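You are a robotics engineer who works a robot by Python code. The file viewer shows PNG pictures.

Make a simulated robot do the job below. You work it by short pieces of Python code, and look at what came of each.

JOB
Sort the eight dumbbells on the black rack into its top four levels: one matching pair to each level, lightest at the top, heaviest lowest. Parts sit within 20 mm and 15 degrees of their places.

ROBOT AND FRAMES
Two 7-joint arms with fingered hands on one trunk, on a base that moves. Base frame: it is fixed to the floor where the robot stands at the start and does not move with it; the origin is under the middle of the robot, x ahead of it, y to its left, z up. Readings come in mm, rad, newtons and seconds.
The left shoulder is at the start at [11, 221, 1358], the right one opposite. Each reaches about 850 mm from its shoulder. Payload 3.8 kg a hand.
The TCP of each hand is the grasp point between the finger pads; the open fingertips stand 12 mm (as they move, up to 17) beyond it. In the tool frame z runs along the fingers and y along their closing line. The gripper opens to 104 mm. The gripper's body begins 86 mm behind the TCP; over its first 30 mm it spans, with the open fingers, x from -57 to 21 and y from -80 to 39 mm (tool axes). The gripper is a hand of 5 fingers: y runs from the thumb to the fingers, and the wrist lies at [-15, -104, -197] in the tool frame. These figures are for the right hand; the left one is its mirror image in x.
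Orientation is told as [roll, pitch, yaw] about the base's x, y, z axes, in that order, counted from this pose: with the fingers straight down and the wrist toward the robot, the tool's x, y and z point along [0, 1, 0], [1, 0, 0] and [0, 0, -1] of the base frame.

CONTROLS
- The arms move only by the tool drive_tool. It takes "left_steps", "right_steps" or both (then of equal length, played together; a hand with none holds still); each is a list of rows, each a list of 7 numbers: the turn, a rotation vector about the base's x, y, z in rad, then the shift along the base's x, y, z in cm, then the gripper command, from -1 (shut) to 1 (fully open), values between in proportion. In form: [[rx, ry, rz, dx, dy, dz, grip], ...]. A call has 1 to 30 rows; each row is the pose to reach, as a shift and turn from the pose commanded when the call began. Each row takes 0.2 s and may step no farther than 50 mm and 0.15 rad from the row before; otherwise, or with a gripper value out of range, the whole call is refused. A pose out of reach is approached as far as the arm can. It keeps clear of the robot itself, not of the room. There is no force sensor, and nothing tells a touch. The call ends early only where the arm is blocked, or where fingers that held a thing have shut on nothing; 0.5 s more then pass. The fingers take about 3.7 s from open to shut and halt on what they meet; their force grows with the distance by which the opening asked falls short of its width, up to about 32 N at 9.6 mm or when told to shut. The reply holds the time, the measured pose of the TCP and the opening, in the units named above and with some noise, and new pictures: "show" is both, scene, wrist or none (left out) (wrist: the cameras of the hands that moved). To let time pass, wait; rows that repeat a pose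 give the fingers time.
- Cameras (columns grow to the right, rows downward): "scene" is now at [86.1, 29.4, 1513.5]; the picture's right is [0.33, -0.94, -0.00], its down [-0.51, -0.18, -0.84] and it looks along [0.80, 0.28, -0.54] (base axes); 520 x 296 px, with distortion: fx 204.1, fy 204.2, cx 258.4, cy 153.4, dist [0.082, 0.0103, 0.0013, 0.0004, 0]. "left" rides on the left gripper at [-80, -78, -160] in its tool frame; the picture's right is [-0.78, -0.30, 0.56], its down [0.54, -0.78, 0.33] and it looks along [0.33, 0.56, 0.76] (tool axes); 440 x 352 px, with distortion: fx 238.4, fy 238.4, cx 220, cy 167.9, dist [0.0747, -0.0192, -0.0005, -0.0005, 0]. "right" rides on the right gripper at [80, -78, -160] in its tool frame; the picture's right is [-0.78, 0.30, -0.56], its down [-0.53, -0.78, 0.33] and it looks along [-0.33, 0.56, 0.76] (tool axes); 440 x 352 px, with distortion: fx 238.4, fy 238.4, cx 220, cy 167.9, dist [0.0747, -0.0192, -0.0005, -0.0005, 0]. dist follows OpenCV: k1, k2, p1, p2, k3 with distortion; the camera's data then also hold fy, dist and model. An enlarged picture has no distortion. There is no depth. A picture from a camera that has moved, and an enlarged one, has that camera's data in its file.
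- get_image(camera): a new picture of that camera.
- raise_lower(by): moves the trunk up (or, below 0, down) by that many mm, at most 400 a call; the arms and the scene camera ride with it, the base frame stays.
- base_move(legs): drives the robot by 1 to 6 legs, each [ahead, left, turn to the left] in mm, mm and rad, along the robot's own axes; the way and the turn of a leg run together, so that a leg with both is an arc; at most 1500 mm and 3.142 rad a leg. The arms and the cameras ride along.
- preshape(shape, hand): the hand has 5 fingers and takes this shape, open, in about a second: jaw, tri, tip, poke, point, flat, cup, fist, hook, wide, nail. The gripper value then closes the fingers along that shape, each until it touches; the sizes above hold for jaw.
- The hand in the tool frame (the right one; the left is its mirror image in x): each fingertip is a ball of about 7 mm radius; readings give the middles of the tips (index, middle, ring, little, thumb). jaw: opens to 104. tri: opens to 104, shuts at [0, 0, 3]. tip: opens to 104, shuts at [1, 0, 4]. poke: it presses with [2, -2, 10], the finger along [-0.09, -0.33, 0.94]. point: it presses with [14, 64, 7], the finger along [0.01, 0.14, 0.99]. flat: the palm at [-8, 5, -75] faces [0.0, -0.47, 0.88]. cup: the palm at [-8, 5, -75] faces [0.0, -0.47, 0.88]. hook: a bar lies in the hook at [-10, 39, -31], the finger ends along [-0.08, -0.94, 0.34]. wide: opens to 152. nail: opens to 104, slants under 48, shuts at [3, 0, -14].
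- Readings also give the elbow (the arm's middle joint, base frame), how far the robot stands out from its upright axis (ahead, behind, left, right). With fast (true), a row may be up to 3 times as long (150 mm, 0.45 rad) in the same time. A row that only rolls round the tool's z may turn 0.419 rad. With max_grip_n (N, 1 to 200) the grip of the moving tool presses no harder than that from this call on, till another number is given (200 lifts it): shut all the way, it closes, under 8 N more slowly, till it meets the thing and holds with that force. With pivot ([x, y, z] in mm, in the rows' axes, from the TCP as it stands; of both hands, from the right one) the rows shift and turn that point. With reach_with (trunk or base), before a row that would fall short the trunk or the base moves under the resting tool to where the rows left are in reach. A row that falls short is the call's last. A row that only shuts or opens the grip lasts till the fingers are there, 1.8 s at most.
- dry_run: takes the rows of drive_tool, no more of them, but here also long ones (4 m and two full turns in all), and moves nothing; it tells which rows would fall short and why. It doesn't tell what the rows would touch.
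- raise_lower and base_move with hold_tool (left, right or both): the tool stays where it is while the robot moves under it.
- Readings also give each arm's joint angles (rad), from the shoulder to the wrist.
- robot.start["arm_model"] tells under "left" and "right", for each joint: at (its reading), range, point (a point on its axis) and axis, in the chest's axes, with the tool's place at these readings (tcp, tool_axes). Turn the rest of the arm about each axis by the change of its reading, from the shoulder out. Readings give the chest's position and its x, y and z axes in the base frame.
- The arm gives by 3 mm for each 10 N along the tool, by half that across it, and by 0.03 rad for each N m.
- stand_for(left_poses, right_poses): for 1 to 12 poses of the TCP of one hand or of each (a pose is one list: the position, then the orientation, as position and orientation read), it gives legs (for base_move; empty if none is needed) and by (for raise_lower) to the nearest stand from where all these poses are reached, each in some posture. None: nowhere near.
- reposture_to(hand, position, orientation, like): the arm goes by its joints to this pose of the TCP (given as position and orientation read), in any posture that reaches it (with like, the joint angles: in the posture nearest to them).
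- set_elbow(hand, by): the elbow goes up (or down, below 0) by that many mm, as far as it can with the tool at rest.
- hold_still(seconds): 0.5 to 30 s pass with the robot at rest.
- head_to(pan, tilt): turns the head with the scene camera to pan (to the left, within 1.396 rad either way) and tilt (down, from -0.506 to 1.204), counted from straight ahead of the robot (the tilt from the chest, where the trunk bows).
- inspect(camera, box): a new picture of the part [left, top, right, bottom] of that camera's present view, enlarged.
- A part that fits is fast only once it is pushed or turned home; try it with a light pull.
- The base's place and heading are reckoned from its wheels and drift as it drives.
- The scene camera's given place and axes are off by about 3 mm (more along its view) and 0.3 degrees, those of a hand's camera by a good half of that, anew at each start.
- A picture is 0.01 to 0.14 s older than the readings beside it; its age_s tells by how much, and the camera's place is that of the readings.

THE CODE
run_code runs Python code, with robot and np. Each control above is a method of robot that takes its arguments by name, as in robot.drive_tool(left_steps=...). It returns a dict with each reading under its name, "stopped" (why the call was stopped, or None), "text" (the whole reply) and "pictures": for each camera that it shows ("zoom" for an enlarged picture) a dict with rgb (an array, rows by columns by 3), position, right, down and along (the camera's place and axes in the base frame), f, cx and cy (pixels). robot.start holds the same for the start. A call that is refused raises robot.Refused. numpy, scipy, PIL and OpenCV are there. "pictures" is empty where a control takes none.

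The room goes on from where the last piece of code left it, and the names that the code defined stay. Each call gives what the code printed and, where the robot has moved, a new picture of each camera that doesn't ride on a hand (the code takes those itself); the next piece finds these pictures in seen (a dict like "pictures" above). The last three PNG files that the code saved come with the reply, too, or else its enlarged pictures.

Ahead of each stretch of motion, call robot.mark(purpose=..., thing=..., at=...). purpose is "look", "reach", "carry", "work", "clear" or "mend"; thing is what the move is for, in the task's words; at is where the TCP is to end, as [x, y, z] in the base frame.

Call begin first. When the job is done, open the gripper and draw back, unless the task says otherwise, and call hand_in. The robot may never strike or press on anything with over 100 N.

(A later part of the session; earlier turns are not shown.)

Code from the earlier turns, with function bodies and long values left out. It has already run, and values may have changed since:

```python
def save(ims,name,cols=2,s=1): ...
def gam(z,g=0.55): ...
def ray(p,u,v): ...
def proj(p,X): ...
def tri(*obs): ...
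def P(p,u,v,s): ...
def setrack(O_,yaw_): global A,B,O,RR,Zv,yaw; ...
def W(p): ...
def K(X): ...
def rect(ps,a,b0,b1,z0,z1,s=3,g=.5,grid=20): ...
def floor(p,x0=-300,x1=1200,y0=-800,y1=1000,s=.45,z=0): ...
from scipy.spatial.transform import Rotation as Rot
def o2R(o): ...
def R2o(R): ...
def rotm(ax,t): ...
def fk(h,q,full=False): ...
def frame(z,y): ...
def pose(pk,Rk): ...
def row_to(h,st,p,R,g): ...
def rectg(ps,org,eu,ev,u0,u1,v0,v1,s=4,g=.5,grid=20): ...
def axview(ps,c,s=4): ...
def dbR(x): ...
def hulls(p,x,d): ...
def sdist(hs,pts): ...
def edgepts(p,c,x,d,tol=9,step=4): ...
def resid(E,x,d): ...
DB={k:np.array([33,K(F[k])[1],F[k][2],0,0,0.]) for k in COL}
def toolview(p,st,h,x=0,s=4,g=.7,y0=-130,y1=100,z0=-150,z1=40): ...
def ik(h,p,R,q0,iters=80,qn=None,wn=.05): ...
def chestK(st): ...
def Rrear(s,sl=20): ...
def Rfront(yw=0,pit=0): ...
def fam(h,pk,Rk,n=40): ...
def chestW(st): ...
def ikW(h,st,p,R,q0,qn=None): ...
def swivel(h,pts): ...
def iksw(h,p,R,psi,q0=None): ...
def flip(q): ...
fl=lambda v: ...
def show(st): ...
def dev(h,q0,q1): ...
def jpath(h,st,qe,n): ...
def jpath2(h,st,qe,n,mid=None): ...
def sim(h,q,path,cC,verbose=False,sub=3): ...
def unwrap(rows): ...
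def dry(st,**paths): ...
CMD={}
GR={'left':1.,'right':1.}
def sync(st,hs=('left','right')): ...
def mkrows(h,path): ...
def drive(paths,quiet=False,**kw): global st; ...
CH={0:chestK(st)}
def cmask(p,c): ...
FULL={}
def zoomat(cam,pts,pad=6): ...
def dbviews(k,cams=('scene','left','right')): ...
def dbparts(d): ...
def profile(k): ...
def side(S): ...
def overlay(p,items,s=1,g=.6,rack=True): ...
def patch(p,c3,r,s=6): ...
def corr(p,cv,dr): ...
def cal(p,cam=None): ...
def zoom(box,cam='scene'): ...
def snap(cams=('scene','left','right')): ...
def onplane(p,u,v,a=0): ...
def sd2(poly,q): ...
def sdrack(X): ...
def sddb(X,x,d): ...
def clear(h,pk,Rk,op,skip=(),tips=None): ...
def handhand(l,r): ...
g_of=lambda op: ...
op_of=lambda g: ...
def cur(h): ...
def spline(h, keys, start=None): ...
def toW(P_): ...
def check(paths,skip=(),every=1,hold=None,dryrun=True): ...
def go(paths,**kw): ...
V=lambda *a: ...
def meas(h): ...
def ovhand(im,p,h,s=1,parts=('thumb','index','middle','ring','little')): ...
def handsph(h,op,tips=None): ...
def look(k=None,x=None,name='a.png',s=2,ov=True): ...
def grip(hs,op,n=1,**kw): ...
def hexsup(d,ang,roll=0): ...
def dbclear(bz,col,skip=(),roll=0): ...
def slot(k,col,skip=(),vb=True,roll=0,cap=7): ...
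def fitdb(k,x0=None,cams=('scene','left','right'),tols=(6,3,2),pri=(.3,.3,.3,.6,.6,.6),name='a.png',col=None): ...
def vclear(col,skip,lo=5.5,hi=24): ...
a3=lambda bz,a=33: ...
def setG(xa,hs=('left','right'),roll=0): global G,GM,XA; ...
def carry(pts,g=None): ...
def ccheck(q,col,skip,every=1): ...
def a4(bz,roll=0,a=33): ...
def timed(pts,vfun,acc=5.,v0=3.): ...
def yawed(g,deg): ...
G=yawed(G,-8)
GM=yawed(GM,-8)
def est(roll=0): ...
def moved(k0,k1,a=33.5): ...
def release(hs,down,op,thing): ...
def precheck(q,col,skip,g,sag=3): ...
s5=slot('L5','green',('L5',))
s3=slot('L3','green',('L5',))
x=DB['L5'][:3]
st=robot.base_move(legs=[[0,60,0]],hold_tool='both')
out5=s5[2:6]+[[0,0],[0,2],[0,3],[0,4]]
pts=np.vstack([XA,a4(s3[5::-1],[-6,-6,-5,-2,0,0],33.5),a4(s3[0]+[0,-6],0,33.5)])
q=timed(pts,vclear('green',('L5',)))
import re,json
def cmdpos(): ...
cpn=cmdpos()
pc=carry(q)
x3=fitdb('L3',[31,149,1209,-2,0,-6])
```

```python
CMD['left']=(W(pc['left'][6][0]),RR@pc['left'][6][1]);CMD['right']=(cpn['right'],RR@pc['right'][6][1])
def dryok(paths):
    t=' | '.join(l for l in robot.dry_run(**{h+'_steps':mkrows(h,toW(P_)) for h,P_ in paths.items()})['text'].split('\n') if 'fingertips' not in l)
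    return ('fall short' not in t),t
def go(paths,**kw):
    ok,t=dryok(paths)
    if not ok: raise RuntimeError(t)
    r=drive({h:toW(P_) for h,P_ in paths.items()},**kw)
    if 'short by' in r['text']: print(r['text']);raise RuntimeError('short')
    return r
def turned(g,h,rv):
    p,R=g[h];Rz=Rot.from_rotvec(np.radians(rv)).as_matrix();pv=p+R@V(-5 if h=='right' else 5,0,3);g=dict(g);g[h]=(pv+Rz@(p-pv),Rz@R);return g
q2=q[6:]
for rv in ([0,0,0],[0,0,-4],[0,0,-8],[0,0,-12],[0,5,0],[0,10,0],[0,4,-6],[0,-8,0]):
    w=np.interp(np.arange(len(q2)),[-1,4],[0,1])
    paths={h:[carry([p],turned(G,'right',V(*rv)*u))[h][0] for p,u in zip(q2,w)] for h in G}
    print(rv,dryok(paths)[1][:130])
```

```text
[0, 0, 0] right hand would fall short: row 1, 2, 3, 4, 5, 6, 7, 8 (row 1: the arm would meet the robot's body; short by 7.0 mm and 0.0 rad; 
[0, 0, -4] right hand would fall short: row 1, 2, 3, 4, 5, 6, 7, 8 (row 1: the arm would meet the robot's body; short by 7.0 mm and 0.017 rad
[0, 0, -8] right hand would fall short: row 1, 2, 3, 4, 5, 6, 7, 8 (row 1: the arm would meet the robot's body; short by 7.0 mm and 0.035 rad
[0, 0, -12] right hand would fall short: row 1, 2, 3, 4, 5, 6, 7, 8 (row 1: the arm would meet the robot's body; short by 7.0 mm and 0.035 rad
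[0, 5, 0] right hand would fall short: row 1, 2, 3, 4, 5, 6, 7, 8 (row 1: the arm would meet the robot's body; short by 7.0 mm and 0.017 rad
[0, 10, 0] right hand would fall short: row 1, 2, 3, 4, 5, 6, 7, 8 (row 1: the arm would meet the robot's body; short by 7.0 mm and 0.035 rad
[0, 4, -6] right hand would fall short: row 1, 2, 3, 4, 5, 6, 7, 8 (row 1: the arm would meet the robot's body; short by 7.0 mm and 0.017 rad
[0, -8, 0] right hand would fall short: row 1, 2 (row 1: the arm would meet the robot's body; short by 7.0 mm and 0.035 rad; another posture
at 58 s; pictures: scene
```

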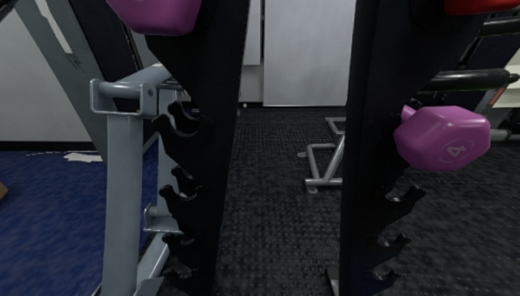

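```python
robot.mark(purpose='mend',thing='3 kg dumbbell to the left cradle of level 3',at=fl(CMD['right'][0]))
st=robot.raise_lower(by=60,hold_tool='both');show(st);CH[-340]=chestK(st);print(CH[-340][0],np.round(CH[-340][1],3).tolist())
print(st['left_fingertips'],st['right_fingertips']);est(-5.5)
cpn=cmdpos();print({h:K(v) for h,v in cpn.items()})
x3=fitdb('L3',x3)
```

```text
t 60.0 stopped None
left [ 102.6  147.5 1206.4] z [0.292, -0.952, 0.091] y [0.009, 0.098, 0.995] open 52.1 q [1.65, 0.48, -0.65, 1.12, -0.11, 0.74, 1.65] el [-227.7  406.2  934.4]
right [ -47.4  159.3 1210.7] z [1.0, 0.018, -0.013] y [0.011, 0.105, 0.994] open 51.8 q [2.18, 0.23, -1.39, 1.96, -0.32, -1.58, 1.29] el [-213.3 -194.7 1065.1]
[-528.4   65.3  998.5] [[0.937, 0.007, 0.35], [-0.007, 1.0, -0.002], [-0.35, -0.0, 0.937]]
[[-5.6, 35.4, 4.1], [11.0, 36.8, 4.2], [27.6, 33.8, 0.5], [43.7, 34.8, -11.9], [-1.0, -41.0, 2.4]] [[5.6, 33.2, 4.0], [-10.5, 34.2, 4.0], [-27.2, 31.7, -0.5], [-42.3, 35.1, -11.7], [0.8, -42.8, 2.6]]
by left [  33.1  146.1 1204.5]
by right [  33.8  152.3 1209.9]
{'left': array([ 100.5,  148.8, 1207.7]), 'right': array([ -47.9,  159.1, 1211.9])}
fit L3 [  34.1  147.9 1207.7   -2.9    0.3   -7.3] delta [ 1.7  0.  -2.7  0.4  0.5 -0.4]
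at 60 s; pictures: scene, a.png
```

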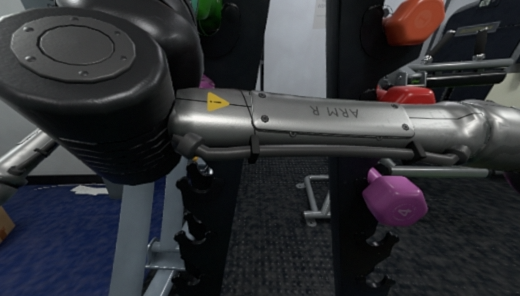

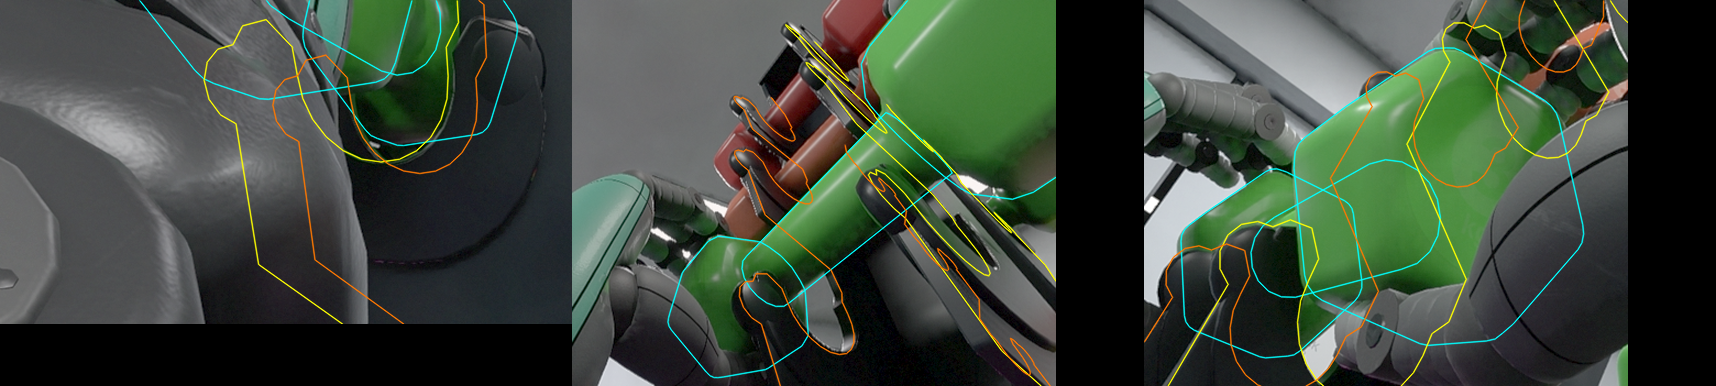

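```python
CMD['right']=(cpn['right'],CMD['right'][1]);CMD['left']=((cpn['left']+CMD['left'][0])/2,CMD['left'][1])
q2=q[6:].copy();q2[:3,2]+=1.5
robot.mark(purpose='carry',thing='3 kg dumbbell to the left cradle of level 3',at=fl(W(V(33,*s3[0])+G['right'][0])))
go(carry(q2));print(st['left_fingertips'],st['right_fingertips']);est()
fitdb('L3')
```

```text
t 62.1 stopped None
left [ 101.4  139.5 1175.6] z [0.292, -0.957, 0.005] y [0.004, 0.006, 1.0] open 52.3 q [1.63, 0.51, -0.7, 1.13, -0.15, 0.78, 1.65] el [-231.   411.8  929.8]
right [ -49.6  141.6 1176.8] z [1.0, 0.025, 0.0] y [-0.0, 0.007, 1.0] open 51.5 q [2.09, 0.26, -1.44, 2.02, -0.44, -1.66, 1.4] el [-215.7 -201.7 1043.2]
 err left [-1.1  0.3  3.4] mrad [-5.8  3.5 -0.9]
 err right [-2.1 -1.7  4.6] mrad [-6.8 -0.3  7.5]
[[-5.6, 35.4, 4.1], [11.5, 37.3, 4.0], [27.9, 34.3, 0.6], [43.7, 34.8, -11.9], [-0.4, -40.2, 2.6]] [[5.8, 34.5, 4.1], [-10.0, 36.3, 3.9], [-28.4, 33.6, -0.6], [-42.3, 35.1, -11.7], [0.4, -40.8, 2.8]]
by left [  32.   138.4 1173.6]
by right [  31.6  134.7 1175.3]
fit L3 [  31.   135.5 1174.5    0.4    0.5   -1. ] delta [-2.5 -2.2 -1.   0.4  0.5 -1. ]
at 62 s; pictures: scene, a.png
```

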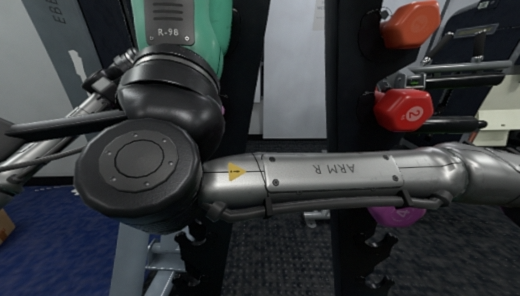

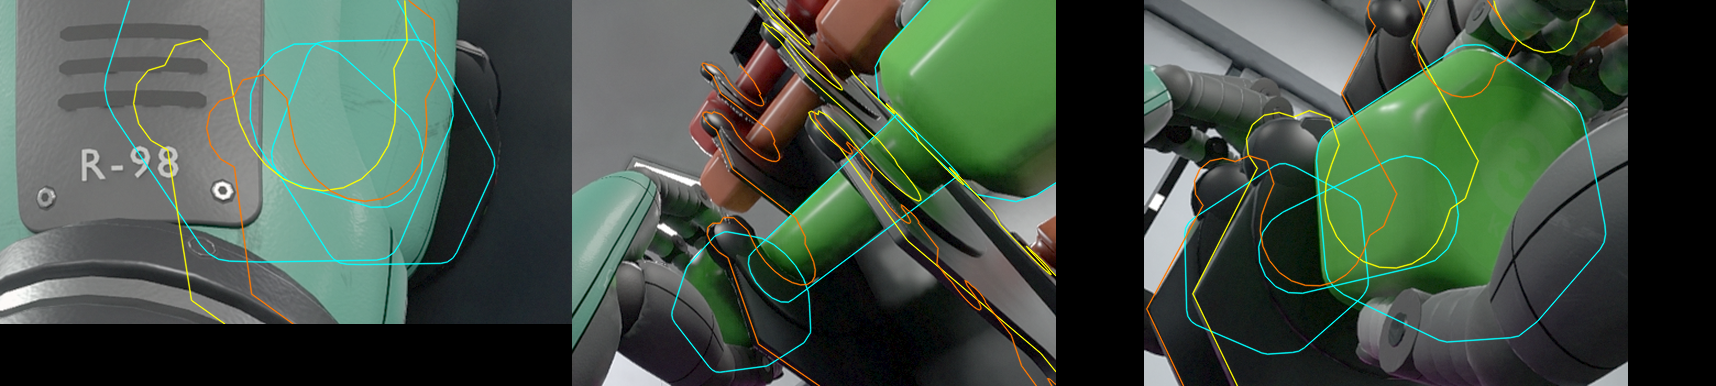

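```python
release(('left','right'),None,92,'3 kg dumbbell on the left, level 3')
DB['L3']=V(32,137.2,1175.2,0,0,0);x=DB['L3'][:3]
paths={'left':spline('left',[(5,x+V(64,45,0),Rrear(1,21),92),(11,V(40,255,1160),Rrear(1,36),80)]),
       'right':spline('right',[(5,x+V(-103,-30,-1),Rfront(8),92),(11,V(-85,0,1140),Rfront(25),84)])}
check(paths,every=1)
```

```text
t 64.6 stopped None
left [ 102.4  138.3 1170.7] z [0.291, -0.957, -0.002] y [0.004, -0.001, 1.0] open 91.6 q [1.63, 0.51, -0.71, 1.1, -0.15, 0.8, 1.64] el [-230.8  410.5  931.2]
right [ -48.   143.1 1172.3] z [1.0, 0.024, -0.001] y [0.001, 0.007, 1.0] open 91.7 q [2.09, 0.26, -1.45, 2.01, -0.45, -1.65, 1.4] el [-210.4 -202.7 1035.8]
 err left [-0.1 -1.  -1.5] mrad [ 1.   3.7 -1.9]
 err right [-0.5 -0.1  0.1] mrad [-6.7  1.1  6.5]
1  l [102, 142, 1172] (5.7, 'index', 'L3') q[1.6, 0.5, -0.7, 1.1, -0.2, 0.8, 1.6] sw45 r [-49, 141, 1172] (7.4, 'index', 'L3') q[2.1, 0.3, -1.4, 2.0, -0.4, -1.7, 1.4] sw110 hh 111
2  l [101, 150, 1173] (8.6, 'index', 'L3') q[1.6, 0.5, -0.7, 1.1, -0.2, 0.8, 1.6] sw45 r [-54, 135, 1173] (8.9, 'index', 'L3') q[2.1, 0.3, -1.4, 2.1, -0.4, -1.6, 1.4] sw110 hh 122
3  l [100, 160, 1174] (11.4, 'index', 'L3') q[1.6, 0.6, -0.7, 1.1, -0.1, 0.8, 1.6] sw45 r [-60, 127, 1173] (10.5, 'index', 'L3') q[2.1, 0.3, -1.4, 2.1, -0.4, -1.6, 1.4] sw110 hh 134
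4  l [98, 171, 1175] (14.0, 'thumb', 'L4') q[1.6, 0.6, -0.7, 1.2, -0.1, 0.8, 1.7] sw45 r [-67, 117, 1174] (12.6, 'index', 'L3') q[2.1, 0.4, -1.4, 2.2, -0.4, -1.6, 1.4] sw109 hh 146
5  l [96, 182, 1175] (14.6, 'thumb', 'L4') q[1.6, 0.6, -0.7, 1.2, -0.1, 0.8, 1.7] sw44 r [-71, 107, 1174] (15.3, 'index', 'L3') q[2.1, 0.5, -1.4, 2.2, -0.4, -1.6, 1.4] sw108 hh 157
6  l [90, 195, 1174] (17.8, 'thumb', 'L4') q[1.6, 0.7, -0.6, 1.3, -0.1, 0.7, 1.6] sw44 r [-74, 92, 1172] (21.9, 'index', 'L3') q[2.1, 0.5, -1.4, 2.3, -0.4, -1.5, 1.5] sw107 hh 169
7  l [79, 210, 1171] (25.2, 'thumb', 'rack') q[1.5, 0.7, -0.6, 1.4, -0.1, 0.6, 1.6] sw45 r [-77, 70, 1165] (36.3, 'index', 'L3') q[2.0, 0.7, -1.4, 2.4, -0.4, -1.4, 1.5] sw104 hh 184
8  l [66, 226, 1168] (39.6, 'thumb', 'rack') q[1.4, 0.8, -0.6, 1.5, -0.1, 0.6, 1.6] sw45 r [-80, 46, 1157] (53.1, 'index', 'L3') q[2.0, 0.8, -1.4, 2.4, -0.4, -1.3, 1.6] sw101 hh 206
9  l [54, 241, 1164] (47.2, 'thumb', 'rack') q[1.3, 0.9, -0.5, 1.6, -0.1, 0.5, 1.6] sw45 r [-83, 23, 1149] (70.3, 'index', 'L3') q[2.0, 1.0, -1.4, 2.5, -0.5, -1.1, 1.7] sw97 hh 230
10  l [44, 251, 1161] (52.9, 'thumb', 'rack') q[1.3, 0.9, -0.4, 1.7, -0.1, 0.5, 1.6] sw45 r [-84, 7, 1143] (65.5, 'little', 'R2') q[1.9, 1.1, -1.4, 2.5, -0.5, -1.0, 1.8] sw95 hh 250
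11  l [40, 255, 1160] (55.3, 'thumb', 'rack') q[1.2, 0.9, -0.4, 1.7, -0.1, 0.4, 1.5] sw45 r [-85, 0, 1140] (63.6, 'little', 'R2') q[1.9, 1.1, -1.4, 2.5, -0.5, -1.0, 1.9] sw94 hh 258
left min (5.7, 'index', 'L3', 1) max step 21 0.06
right min (7.4, 'index', 'L3', 1) max step 26 0.067
every row is in reach
at 65 s; pictures: scene
```

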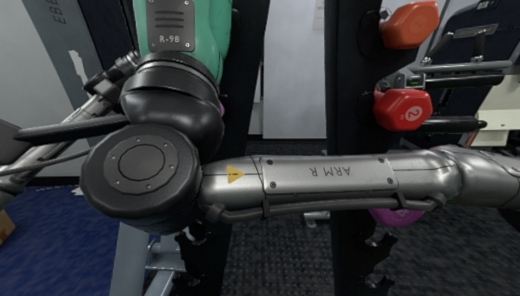

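```python
paths['right']=spline('right',[(5,x+V(-100,-30,-1),Rfront(8),92),(11,V(-68,15,1130),Rfront(25),84)])
check(paths,every=6);go(paths)
robot.mark(purpose='reach',thing='1 kg dumbbell on the left, level 2',at=fl(W([-31,108,1276])))
st=robot.raise_lower(by=130,hold_tool='right');show(st);CH[-210]=chestK(st);print(CH[-210][0],np.round(CH[-210][1],3).tolist())
def resync():
    sync(st);c_=cmdpos()
    for h in CMD: print(h,'cmd-meas',c_[h]-CMD[h][0]);CMD[h]=(c_[h],CMD[h][1])
resync();fitdb('L3');fitdb('L2',name='b.png');fitdb('L1',name='c.png');print(K(FULL['scene']['position']))
```

```text
6  l [90, 195, 1174] (17.8, 'thumb', 'L4') q[1.6, 0.7, -0.6, 1.3, -0.1, 0.7, 1.6] sw44 r [-68, 94, 1171] (18.5, 'index', 'L3') q[2.0, 0.5, -1.4, 2.3, -0.4, -1.5, 1.5] sw106 hh 162
11  l [40, 255, 1160] (55.3, 'thumb', 'rack') q[1.2, 0.9, -0.4, 1.7, -0.1, 0.4, 1.5] sw45 r [-68, 15, 1130] (58.4, 'little', 'rack') q[1.9, 1.1, -1.4, 2.4, -0.6, -1.0, 1.9] sw94 hh 238
left min (5.7, 'index', 'L3', 1) max step 21 0.06
right min (7.5, 'index', 'L3', 1) max step 23 0.067
every row is in reach
t 67.7 stopped None
left [  38.   255.6 1158.5] z [0.586, -0.81, 0.002] y [0.0, 0.003, 1.0] open 82.6 q [1.22, 0.94, -0.41, 1.7, -0.06, 0.44, 1.55] el [-333.1  512.3  888.6]
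right [ -67.3   15.3 1132. ] z [0.906, 0.423, 0.0] y [-0.005, 0.011, 1.0] open 85.9 q [1.9, 1.06, -1.39, 2.44, -0.59, -1.0, 1.88] el [-328.6 -396.6  987.2]
 err left [-2.   0.6 -1.5] mrad [-2.8  0.5 -2.5]
 err right [0.7 0.3 2. ] mrad [-10.6  -5.2   0.7]
t 70.4 stopped None
left [  40.4  255.2 1288. ] z [0.584, -0.812, 0.0] y [0.003, 0.002, 1.0] open 82.6 q [1.18, 0.86, -0.61, 1.44, 0.06, 0.56, 1.39] el [-359.3  494.3 1051.3]
right [ -67.8   15.6 1129.9] z [0.906, 0.423, -0.005] y [0.0, 0.011, 1.0] open 85.9 q [1.5, 0.96, -1.7, 2.19, -1.16, -1.12, 2.22] el [-367.  -380.6 1090.8]
[-586.2   65.9 1143.6] [[0.989, 0.007, 0.151], [-0.007, 1.0, -0.001], [-0.151, -0.0, 0.988]]
left cmd-meas [-0.5  0.1  1.4]
right cmd-meas [ 0.2 -0.6  0.5]
fit L3 [  31.7  136.3 1175.5    0.3   -0.7   -0.3] delta [-0.3 -0.9  0.3  0.3 -0.7 -0.3]
fit L2 [  32.6  111.2 1279.3    1.7   -0.7    0.5] delta [ 0.6  0.7  2.8  0.5 -1.3  0.7]
fit L1 [  34.    85.4 1369.3    0.6   -0.5   -0.2] delta [ 0.7  0.8  2.1  0.4 -0.6 -0.1]
[-438.    63.5 1319.4]
at 70 s; pictures: scene, a.png, b.png, c.png
```

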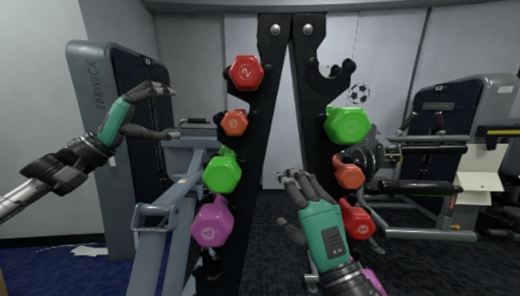

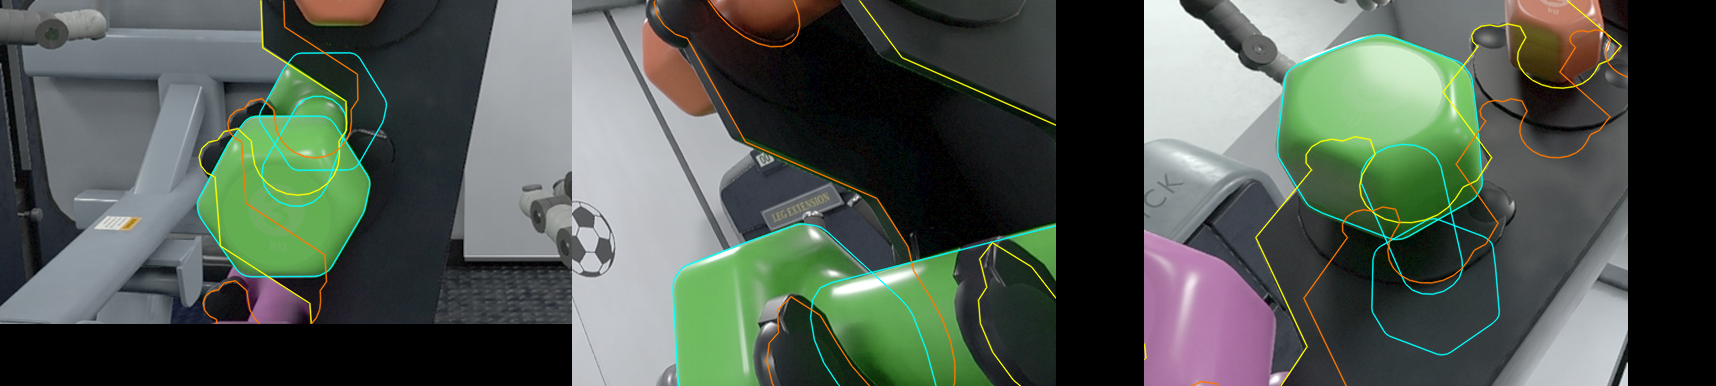

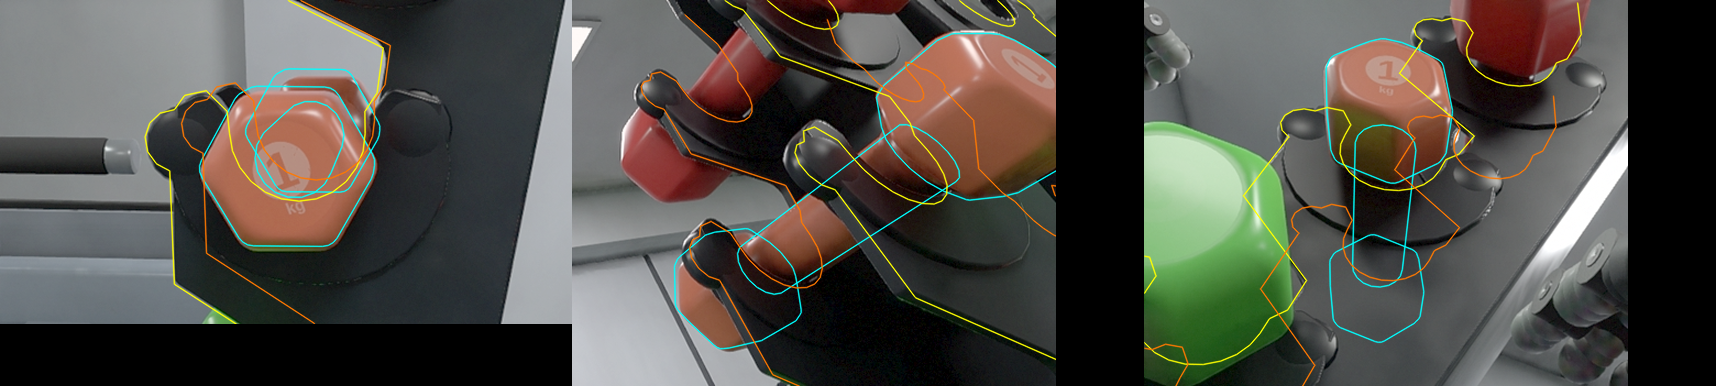

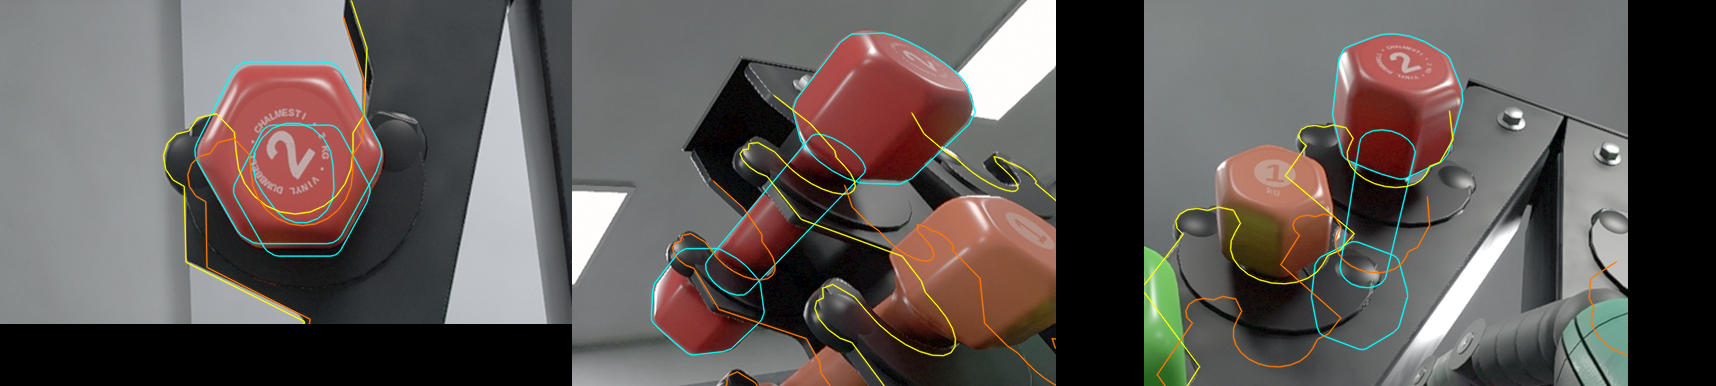

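```python
DB['L3']=V(31.7,136.8,1175.3,0,0,0);DB['L2']=V(32.3,110.6,1277,1.2,0,0);DB['L1']=V(33.6,84.9,1367.7,.3,0,0)
def Rcant(yw,pit): return Rot.from_euler('y',-pit,degrees=True).as_matrix()@Rfront(yw)
x=DB['L2'][:3];g={'left':(V(-64,-2.5,0),Rcant(-15,12))}
s2=slot('L2','orange',('L2',));r1=slot('R1','orange',('L2',))
cp,cR=chestK(st)
for nm,p_ in(('pre',x+g['left'][0]+[-55,15,0]),('grasp',x+g['left'][0]),('over',V(-110,0,1440)+g['left'][0]),('top',V(33,0,1520)+g['left'][0]),('R1',V(33,-80,1376)+g['left'][0])):
    for psi in(30,55):
        q_,e=iksw('left',cR.T@(p_-cp),cR.T@g['left'][1],np.radians(psi),[1,.3,-.7,2,-.6,-.8,.9]);print(nm,psi,np.round(q_,2).tolist(),round(e,3))
print(clear('left',x+g['left'][0],g['left'][1],64,skip=('L2',)),clear('left',x+g['left'][0],g['left'][1],64))
```

```text
L2 orange [(109.8, 1276.4, -0.1, 40.4), (109.8, 1284.4, 7.8, 32.5), (112.9, 1296.8, 7.2, 20.6), (118.3, 1306.5, 7.0, 12.9), (126.6, 1313.9, 6.3, 12.5), (137.0, 1318.7, 6.7, 18.8), (151.5, 1318.6, 8.9, 31.4), (168.7, 1311.9, 12.1, 49.6), (184.3, 1297.1, 15.4, 68.1)]
R1 orange [(-78.3, 1375.5, -0.1, 43.5), (-78.3, 1383.5, 7.8, 51.5), (-81.5, 1395.8, 7.2, 63.8), (-86.8, 1405.5, 7.0, 73.5), (-94.8, 1413.6, 7.1, 81.5), (-105.5, 1418.0, 7.1, 85.9), (-120.1, 1417.6, 8.9, 85.5), (-137.3, 1411.0, 12.1, 79.2), (-152.8, 1396.1, 15.4, 67.2)]
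pre 30 [0.62, 0.32, -0.47, 2.28, -0.99, -0.43, 1.19] 0.0
pre 55 [0.89, 0.67, -0.74, 2.28, -1.06, -0.75, 1.54] 0.0
grasp 30 [0.75, 0.27, -0.5, 2.06, -1.17, -0.38, 1.4] 0.0
grasp 55 [1.0, 0.58, -0.8, 2.06, -1.15, -0.71, 1.67] 0.0
over 30 [1.08, -0.3, -0.64, 2.16, -0.65, -0.83, 0.4] 0.0
over 55 [1.34, 0.01, -0.77, 2.16, -0.62, -1.04, 0.77] 0.0
top 30 [1.46, -0.23, -0.44, 1.56, -0.56, -0.56, 0.64] 0.0
top 55 [1.64, 0.04, -0.72, 1.56, -0.57, -0.71, 1.05] 0.0
R1 30 [1.13, -0.28, -0.68, 1.6, -1.22, -0.54, 1.15] 0.0
R1 55 [1.37, -0.05, -0.93, 1.6, -1.05, -0.8, 1.35] 0.0
(10.2, 'thumb', 'rack') (7.3, 'thumb', 'L2')
at 70 s; pictures: none, as the robot has not moved
```

```python
arc=[(172,1335),(174,1400),(130,1485),(60,1522),(-40,1524),(-100,1500),(-112,1455),(-100,1422)]
pts=np.vstack([a4(s2[:7]),a4(arc),a4(r1[3::-1])]);qo=timed(pts,vclear('orange',('L2',),hi=30));precheck(qo,'orange',('L2',),g,1.5)
def jK(h,qe,n,mid=None,op=None):
    P_,a,b=jpath2(h,st,qe,n,mid);o0=cur(h)[2];op=o0 if op is None else op
    return [(K(p),RR.T@R,o0+(op-o0)*(i+1)/n) for i,(p,R) in enumerate(P_)]
pre=x+g['left'][0]+[-45,35,0];cands=[]
for psi in(40,55,70):
    qe,e=iksw('left',cR.T@(pre-cp),cR.T@g['left'][1],np.radians(psi),[1,.3,-.7,2,-.6,-.8,.9])
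    for m5 in(0,.3):
      for m4 in(0,.08):
        P_=jK('left',qe,14,np.array([0,0,0,m4,m5,0,-m5]),68);P_+=spline('left',[(3,x+g['left'][0]+[-20,8,0],g['left'][1],66),(6,x+g['left'][0],g['left'][1],66)],P_[-1])
        o=sim('left',st['left_joint angles'],[w[:2] for w in toW(P_)],chestW(st))
        cands.append(P_);print(len(cands)-1,psi,m5,m4,np.round(o[-1][0],2).tolist(),[round(v[2]) for v in o[::3]],min(clear('left',*w) for w in P_[:15]),dryok({'left':P_+carry(qo,g)['left'][::-1][::5][::-1][-10:]})[1][:90])
```

```text
left [((4.1, 5), ('index', 'L1')), ((10.8, 1), ('thumb', 'rack'))]
db min [ 5.7 11.5] rows 36
0 40 0 0 [0.62, -0.02, -0.33, 2.06, -0.75, -0.14, 0.75] [53, 55, 48, 35, 21, 14, 10] (-26.1, 'thumb', 'L3') every row is in reach
1 40 0 0.08 [0.62, -0.02, -0.33, 2.06, -0.75, -0.14, 0.75] [53, 55, 50, 37, 22, 14, 10] (-24.6, 'index', 'L2') every row is in reach
2 40 0.3 0 [0.62, -0.02, -0.33, 2.06, -0.75, -0.14, 0.76] [52, 51, 48, 35, 21, 14, 10] (-31.8, 'thumb', 'L3') every row is in reach
3 40 0.3 0.08 [0.62, -0.02, -0.33, 2.06, -0.75, -0.14, 0.76] [52, 51, 49, 37, 22, 14, 10] (-21.8, 'index', 'L2') every row is in reach
4 55 0 0 [0.63, 0.02, -0.35, 2.06, -0.89, -0.16, 0.92] [54, 57, 52, 39, 25, 17, 13] (-21.0, 'index', 'rack') every row is in reach
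5 55 0 0.08 [0.63, 0.02, -0.35, 2.06, -0.89, -0.16, 0.92] [54, 57, 54, 41, 26, 17, 13] (-22.7, 'index', 'L2') every row is in reach
6 55 0.3 0 [0.64, 0.04, -0.36, 2.06, -0.95, -0.18, 1.01] [52, 54, 54, 42, 27, 19, 15] (-26.2, 'thumb', 'L3') every row is in reach
7 55 0.3 0.08 [0.64, 0.04, -0.36, 2.06, -0.95, -0.18, 1.0] [52, 55, 55, 44, 28, 19, 15] (-26.8, 'thumb', 'L3') every row is in reach
8 70 0 0 [0.67, 0.12, -0.41, 2.06, -1.09, -0.25, 1.2] [54, 60, 57, 45, 32, 24, 20] (-18.9, 'index', 'rack') every row is in reach
9 70 0 0.08 [0.67, 0.12, -0.41, 2.06, -1.08, -0.25, 1.19] [54, 60, 59, 47, 33, 24, 20] (-18.7, 'index', 'L2') every row is in reach
10 70 0.3 0 [0.75, 0.27, -0.5, 2.06, -1.17, -0.39, 1.4] [53, 58, 61, 51, 39, 33, 31] (-26.1, 'index', 'rack') every row is in reach
11 70 0.3 0.08 [0.74, 0.27, -0.5, 2.06, -1.17, -0.38, 1.39] [53, 58, 62, 53, 39, 33, 30] (-26.5, 'thumb', 'L3') every row is in reach
at 70 s; pictures: scene
```

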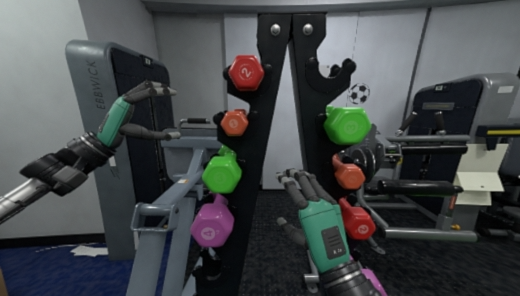

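```python
def slerp(Ra,Rb,t): return Rot.from_rotvec(Rot.from_matrix(Rb@Ra.T).as_rotvec()*t).as_matrix()@Ra
cands=[];Ra=cur('left')[1];Rb=g['left'][1];gp=x+g['left'][0]
for t in(.45,.7,.9):
    for pit in(-14,-7,0,7):
        Rm=slerp(Ra,Rb,t);Rm=Rm@Rot.from_euler('x',-pit,degrees=True).as_matrix()
        P_=spline('left',[(7,V(-58,205,1282),Rm,70),(12,gp+V(-36,22,0),Rb,66),(17,gp,Rb,66)])
        o=sim('left',st['left_joint angles'],[w[:2] for w in toW(P_)],chestW(st))
        cands.append(P_);print(len(cands)-1,t,pit,np.round(o[-1][0],2).tolist(),[round(v[2]) for v in o[::3]],'q5',[round(float(v[0][4]),1) for v in o[::2]],min(clear('left',*w) for w in P_[:14]))
```

```text
0 0.45 -14 [0.65, 0.08, -0.38, 2.06, -1.02, -0.21, 1.09] [53, 58, 61, 39, 22, 17] q5 [0.1, 0.1, 0.1, 0.1, -0.3, -0.8, -0.9, -1.0, -1.0] (8.9, 'thumb', 'L2')
1 0.45 -7 [0.62, -0.02, -0.33, 2.06, -0.76, -0.14, 0.77] [52, 53, 49, 28, 14, 11] q5 [0.1, 0.1, 0.1, 0.0, -0.2, -0.6, -0.7, -0.7, -0.8] (8.9, 'thumb', 'L2')
2 0.45 0 [0.61, -0.05, -0.31, 2.06, -0.59, -0.12, 0.58] [52, 49, 39, 21, 11, 8] q5 [0.1, 0.1, 0.1, 0.0, -0.2, -0.5, -0.6, -0.6, -0.6] (8.9, 'thumb', 'L2')
3 0.45 7 [0.6, -0.07, -0.3, 2.06, -0.47, -0.11, 0.44] [52, 44, 31, 17, 9, 7] q5 [0.1, 0.1, 0.1, 0.0, -0.2, -0.4, -0.4, -0.5, -0.5] (8.9, 'thumb', 'L2')
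4 0.7 -14 [0.65, 0.06, -0.37, 2.06, -0.99, -0.2, 1.06] [52, 54, 53, 35, 21, 16] q5 [0.1, 0.1, 0.0, -0.0, -0.3, -0.8, -0.9, -1.0, -1.0] (8.9, 'thumb', 'L2')
5 0.7 -7 [0.62, -0.02, -0.33, 2.06, -0.75, -0.14, 0.75] [52, 49, 41, 24, 14, 10] q5 [0.1, 0.1, 0.0, -0.1, -0.3, -0.6, -0.7, -0.7, -0.7] (8.9, 'thumb', 'L2')
6 0.7 0 [0.61, -0.05, -0.31, 2.06, -0.58, -0.12, 0.56] [52, 44, 30, 17, 11, 8] q5 [0.1, 0.1, 0.0, -0.1, -0.3, -0.5, -0.5, -0.6, -0.6] (8.9, 'thumb', 'L2')
7 0.7 7 [0.6, -0.07, -0.3, 2.06, -0.45, -0.11, 0.41] [51, 38, 22, 13, 9, 7] q5 [0.1, 0.1, 0.0, -0.1, -0.2, -0.4, -0.4, -0.4, -0.4] (8.9, 'thumb', 'L2')
8 0.9 -14 [0.64, 0.05, -0.36, 2.06, -0.96, -0.18, 1.01] [52, 49, 46, 32, 19, 15] q5 [0.1, 0.1, -0.0, -0.2, -0.4, -0.8, -0.9, -0.9, -1.0] (8.9, 'thumb', 'L2')
9 0.9 -7 [0.62, -0.02, -0.33, 2.06, -0.73, -0.13, 0.74] [52, 44, 34, 21, 14, 10] q5 [0.1, 0.1, -0.1, -0.3, -0.4, -0.6, -0.7, -0.7, -0.7] (8.9, 'thumb', 'L2')
10 0.9 0 [0.61, -0.05, -0.31, 2.06, -0.56, -0.12, 0.54] [52, 38, 22, 15, 10, 8] q5 [0.1, 0.1, -0.1, -0.3, -0.4, -0.5, -0.5, -0.5, -0.6] (8.9, 'thumb', 'L2')
11 0.9 7 [0.6, -0.07, -0.3, 2.06, -0.43, -0.11, 0.4] [51, 33, 14, 11, 9, 7] q5 [0.1, 0.1, -0.1, -0.2, -0.3, -0.4, -0.4, -0.4, -0.4] (8.9, 'thumb', 'L2')
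at 70 s; pictures: none, as the robot has not moved
```

```python
paths={'left':cands[5]};check(paths,every=4)
print(dryok({'left':cands[5][::2]+carry(qo,g)['left'][1::2]})[1])
go(paths);grip(('left',),0);look('L2')
```

```text
4  l [-16, 235, 1286] (68.3, 'thumb', 'rack') q[0.8, 0.9, -0.3, 1.9, 0.1, 0.1, 1.2] sw49 hh 213
8  l [-61, 192, 1281] (40.7, 'thumb', 'L3') q[0.7, 0.6, -0.2, 2.3, -0.2, -0.3, 0.9] sw37 hh 167
12  l [-68, 130, 1277] (16.0, 'thumb', 'L2') q[0.6, 0.1, -0.3, 2.2, -0.7, -0.2, 0.8] sw15 hh 87
16  l [-35, 109, 1277] (8.2, 'thumb', 'L2') q[0.6, -0.0, -0.3, 2.1, -0.7, -0.1, 0.8] sw10 hh 61
17  l [-32, 108, 1277] (8.2, 'thumb', 'L2') q[0.6, -0.0, -0.3, 2.1, -0.7, -0.1, 0.8] sw10 hh 58
left min (8.2, 'thumb', 'L2', 15) max step 22 0.093
every row is in reach
every row is in reach
t 74.1 stopped None
left [ -32.   107.5 1276.7] z [0.946, -0.255, 0.201] y [-0.209, -0.005, 0.978] open 67.9 q [0.62, -0.03, -0.32, 2.06, -0.71, -0.12, 0.7] el [-390.4  268.2  888.2]
right [ -68.7   14.2 1130.7] z [0.906, 0.422, -0.004] y [-0.001, 0.01, 1.0] open 85.9 q [1.51, 0.96, -1.7, 2.19, -1.15, -1.12, 2.21] el [-365.7 -380.1 1092.7]
 err left [-0.3 -0.6 -0.3] mrad [ 4.1 -1.3  5.2]
t 76.0 stopped None
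left [ -32.9  107.4 1275.4] z [0.947, -0.255, 0.195] y [-0.203, -0.005, 0.979] open 35.5 q [0.62, -0.03, -0.32, 2.06, -0.7, -0.13, 0.7] el [-392.2  269.6  890.8]
right [ -68.6   14.4 1130.7] z [0.906, 0.423, -0.004] y [-0.001, 0.01, 1.0] open 85.9 q [1.51, 0.96, -1.7, 2.19, -1.15, -1.12, 2.21] el [-365.7 -380.1 1092.7]
 err left [-1.2 -0.7 -1.6] mrad [4.2 4.7 5.2]
left [[-5.7, 27.7, 4.5], [11.1, 27.9, 4.0], [27.2, 19.5, -0.2], [42.6, 22.2, -12.6], [-0.4, -27.7, 3.0]]
at 76 s; pictures: scene, a.png
```

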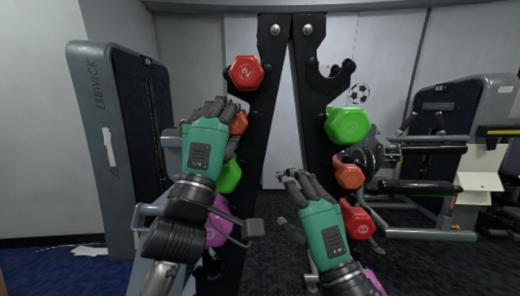

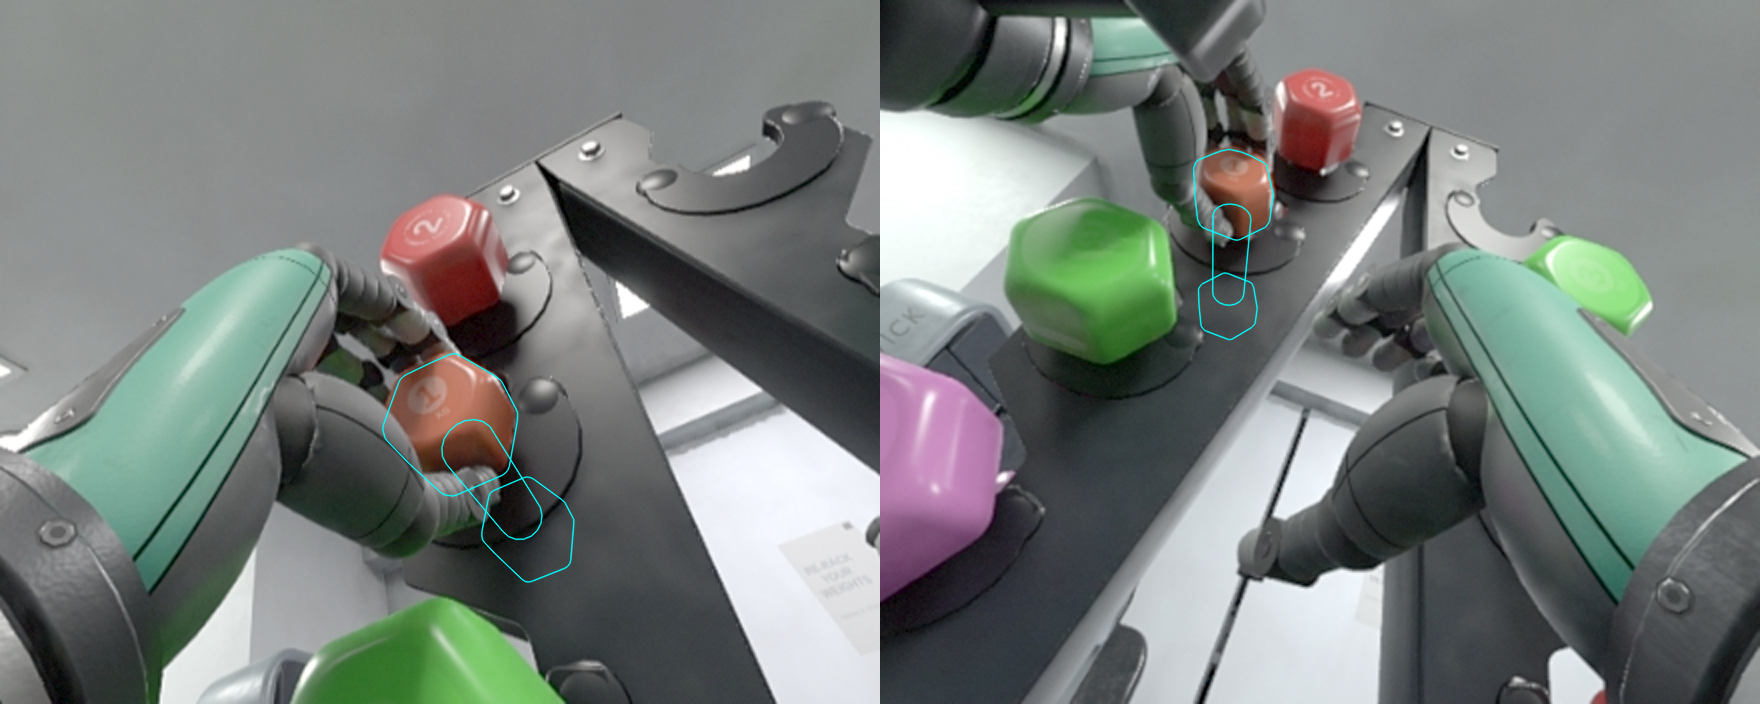

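```python
xr=fitdb('L2',name=None,pri=(.3,.3,.3,.3,.3,.3));zr=zoom([175,160,275,260],'left')
setG(x,('left',))
robot.mark(purpose='carry',thing='1 kg dumbbell to the right cradle of level 1',at=fl(W(V(33,*r1[0])+G['left'][0])))
go(carry([x+V(1,b_,dz) for b_,dz in((0,4),(0,11),(.5,17),(1.5,21))]));print(st['left_fingertips']);est()
x1=fitdb('L2',DB['L2']+[1,1.5,18,0,1,0],pri=(.3,.3,.1,.3,.1,.3));z1=zoom([175,160,275,260],'left')
save([gam(zr),gam(z1)],'b.png',s=2)
```

```text
fit L2 [  31.6  112.4 1281.     2.9   -2.5   -1.2] delta [-0.7  1.8  4.   1.7 -2.5 -1.2]
t 78.4 stopped None
left [ -32.   109.5 1297.9] z [0.947, -0.256, 0.197] y [-0.204, -0.004, 0.979] open 33.7 q [0.69, 0.03, -0.35, 2.06, -0.71, -0.21, 0.76] el [-371.8  282.   902.5]
right [ -68.1   15.1 1130.7] z [0.905, 0.426, -0.005] y [0.0, 0.012, 1.0] open 85.9 q [1.5, 0.96, -1.7, 2.19, -1.16, -1.12, 2.22] el [-365.7 -380.1 1092.7]
 err left [-1.3 -0.1 -0.1] mrad [3.2 3.7 4.1]
[[-4.9, 25.7, 3.9], [11.2, 24.6, 3.9], [27.2, 19.5, -0.2], [42.6, 22.2, -12.6], [0.9, -29.3, 2.5]]
by left [  33.2  112.7 1299.5]
fit L2 [  32.6  112.1 1295.8    0.1    2.1   -1.3] delta [-0.7 -0.   0.8 -1.1  1.1 -1.3]
at 78 s; pictures: scene, a.png, b.png
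```

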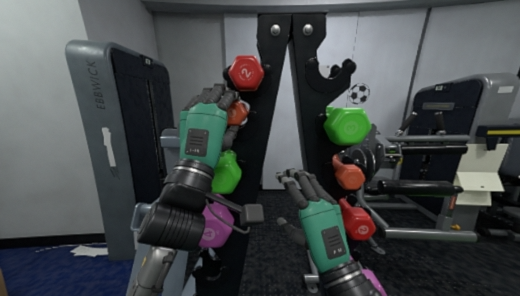

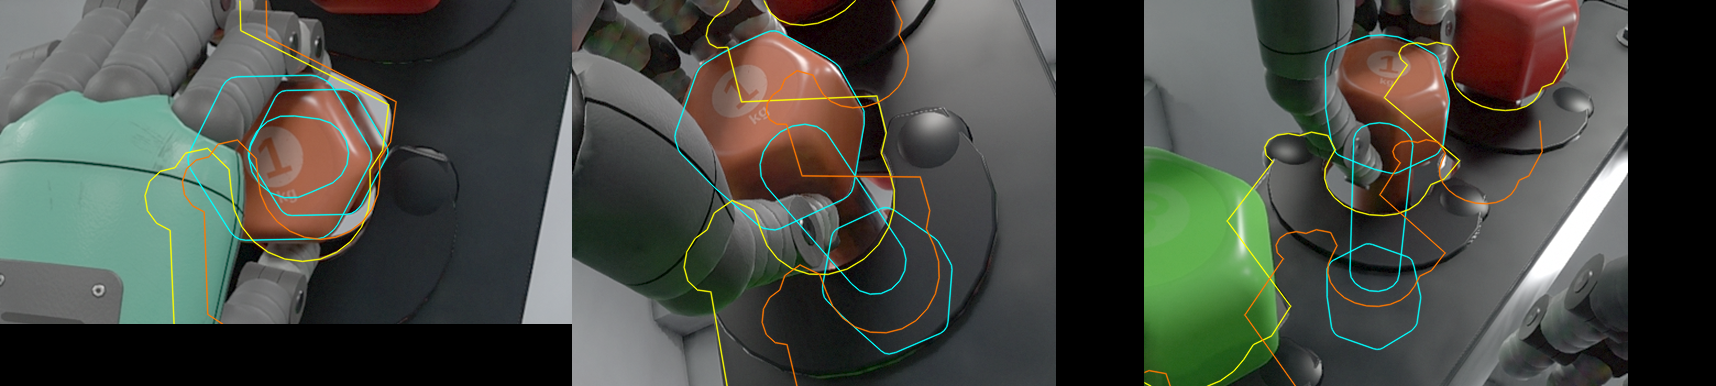

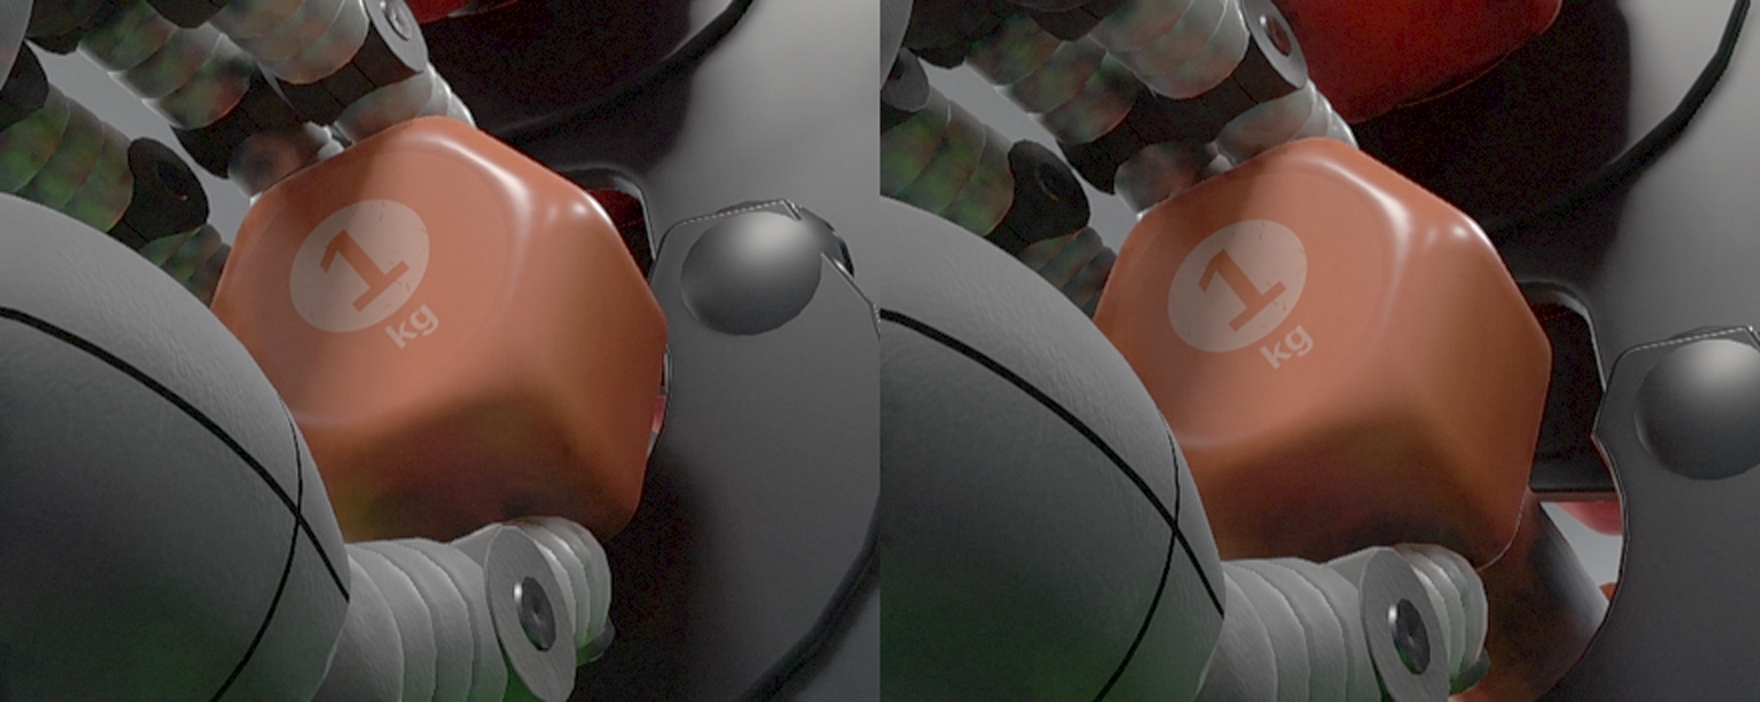

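```python
def level(rv):
    global G,GM
    R=Rot.from_rotvec(np.radians(rv)).as_matrix()
    G={h:(R@p,R@Rh) for h,(p,Rh) in G.items()};GM={h:(R@p,R@Rh) for h,(p,Rh) in GM.items()}
setG([33,111.5,1294.6],('left',));level([0,-2,0])
pts=np.vstack([XA,a4(s2[3:7]),a4(arc[:-2]),a4([(-106,1465),(-101,1432)])]);q=timed(pts,vclear('orange',('L2',),hi=30));ccheck(q,'orange',('L2',),3)
go(carry(q));print(st['left_fingertips']);est();print(q[-1])
x1=fitdb('L2',np.r_[q[-1,:3],0,0,0],pri=(.3,.3,.1,.3,.1,.3));z2=zoom([175,160,275,260],'left')
save([gam(z1),gam(z2)],'b.png',s=1.5)
```

```text
1 [  33.   113.7 1299.6    0. ] [ 7.2 18.1] [(8.1, 'index', 'L1')]
4 [  33.   129.  1315.4    0. ] [ 6.  13.5] [(9.8, 'index', 'L1')]
7 [  33.   150.3 1318.6    0. ] [ 8.6 30.4] [(11.0, 'thumb', 'rack')]
10 [  33.   173.2 1355.     0. ] [29.5 33.3] [(36.3, 'thumb', 'rack')]
13 [  33.   163.4 1438.8    0. ] [54.7 52.7] [(41.0, 'thumb', 'rack')]
16 [  33.  105. 1505.    0.] [37.7 86.5] [(36.0, 'thumb', 'rack')]
19 [  33.    19.3 1523.3    0. ] [34.8 99. ] [(20.1, 'thumb', 'rack')]
22 [  33.   -69.4 1518.7    0. ] [30.6 99. ] [(17.9, 'thumb', 'rack')]
25 [  33.  -106.  1462.6    0. ] [29.3 99. ] [(25.7, 'ring', 'rack')]
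28 [  33. -101. 1432.    0.] [21.6 99. ] [(12.8, 'thumb', 'rack')]
6  l [-31, 140, 1320] (9.6, 'thumb', 'rack') q[0.7, 0.1, -0.3, 2.1, -0.6, -0.2, 0.8] sw17 hh 91
12  l [-31, 171, 1412] (34.8, 'thumb', 'rack') q[1.1, 0.3, -0.3, 2.0, -0.4, -0.4, 0.8] sw30 hh 156
18  l [-31, 47, 1524] (18.7, 'thumb', 'rack') q[1.5, 0.0, -0.5, 1.7, -0.5, -0.6, 0.8] sw39 hh 186
24  l [-31, -106, 1484] (34.1, 'ring', 'rack') q[1.5, -0.4, -0.6, 1.3, -1.1, -0.6, 1.1] sw37 hh 119
28  l [-31, -103, 1433] (11.5, 'thumb', 'rack') q[1.3, -0.3, -0.7, 1.4, -1.2, -0.6, 1.2] sw35 hh 78
left min (5.6, 'index', 'L1', 2) max step 30 0.035
every row is in reach
t 85.0 stopped None
left [ -30.6 -104.2 1432.6] z [0.938, -0.255, 0.233] y [-0.242, -0.005, 0.97] open 33.6 q [1.8, 0.02, -1.22, 1.44, -0.79, -1.01, 1.58] el [-255.7  264.4 1171. ]
right [ -67.9   14.7 1130.4] z [0.906, 0.423, -0.005] y [0.001, 0.01, 1.0] open 85.9 q [1.51, 0.96, -1.7, 2.19, -1.15, -1.12, 2.21] el [-366.1 -381.1 1094.8]
 err left [ 0.2 -1.3 -0.6] mrad [ 3.3 -0.4  5.2]
[[-4.9, 25.7, 3.9], [11.2, 24.6, 3.9], [27.2, 19.5, -0.2], [42.6, 22.2, -12.6], [-1.6, -31.2, 2.7]]
by left [  34.5 -102.2 1431.6]
[  33. -101. 1432.    0.]
fit L2 [  32.  -102.6 1429.9    0.8    0.5   -1.5] delta [-1.  -1.6 -2.1  0.8  0.5 -1.5]
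at 85 s; pictures: scene, a.png, b.png
```

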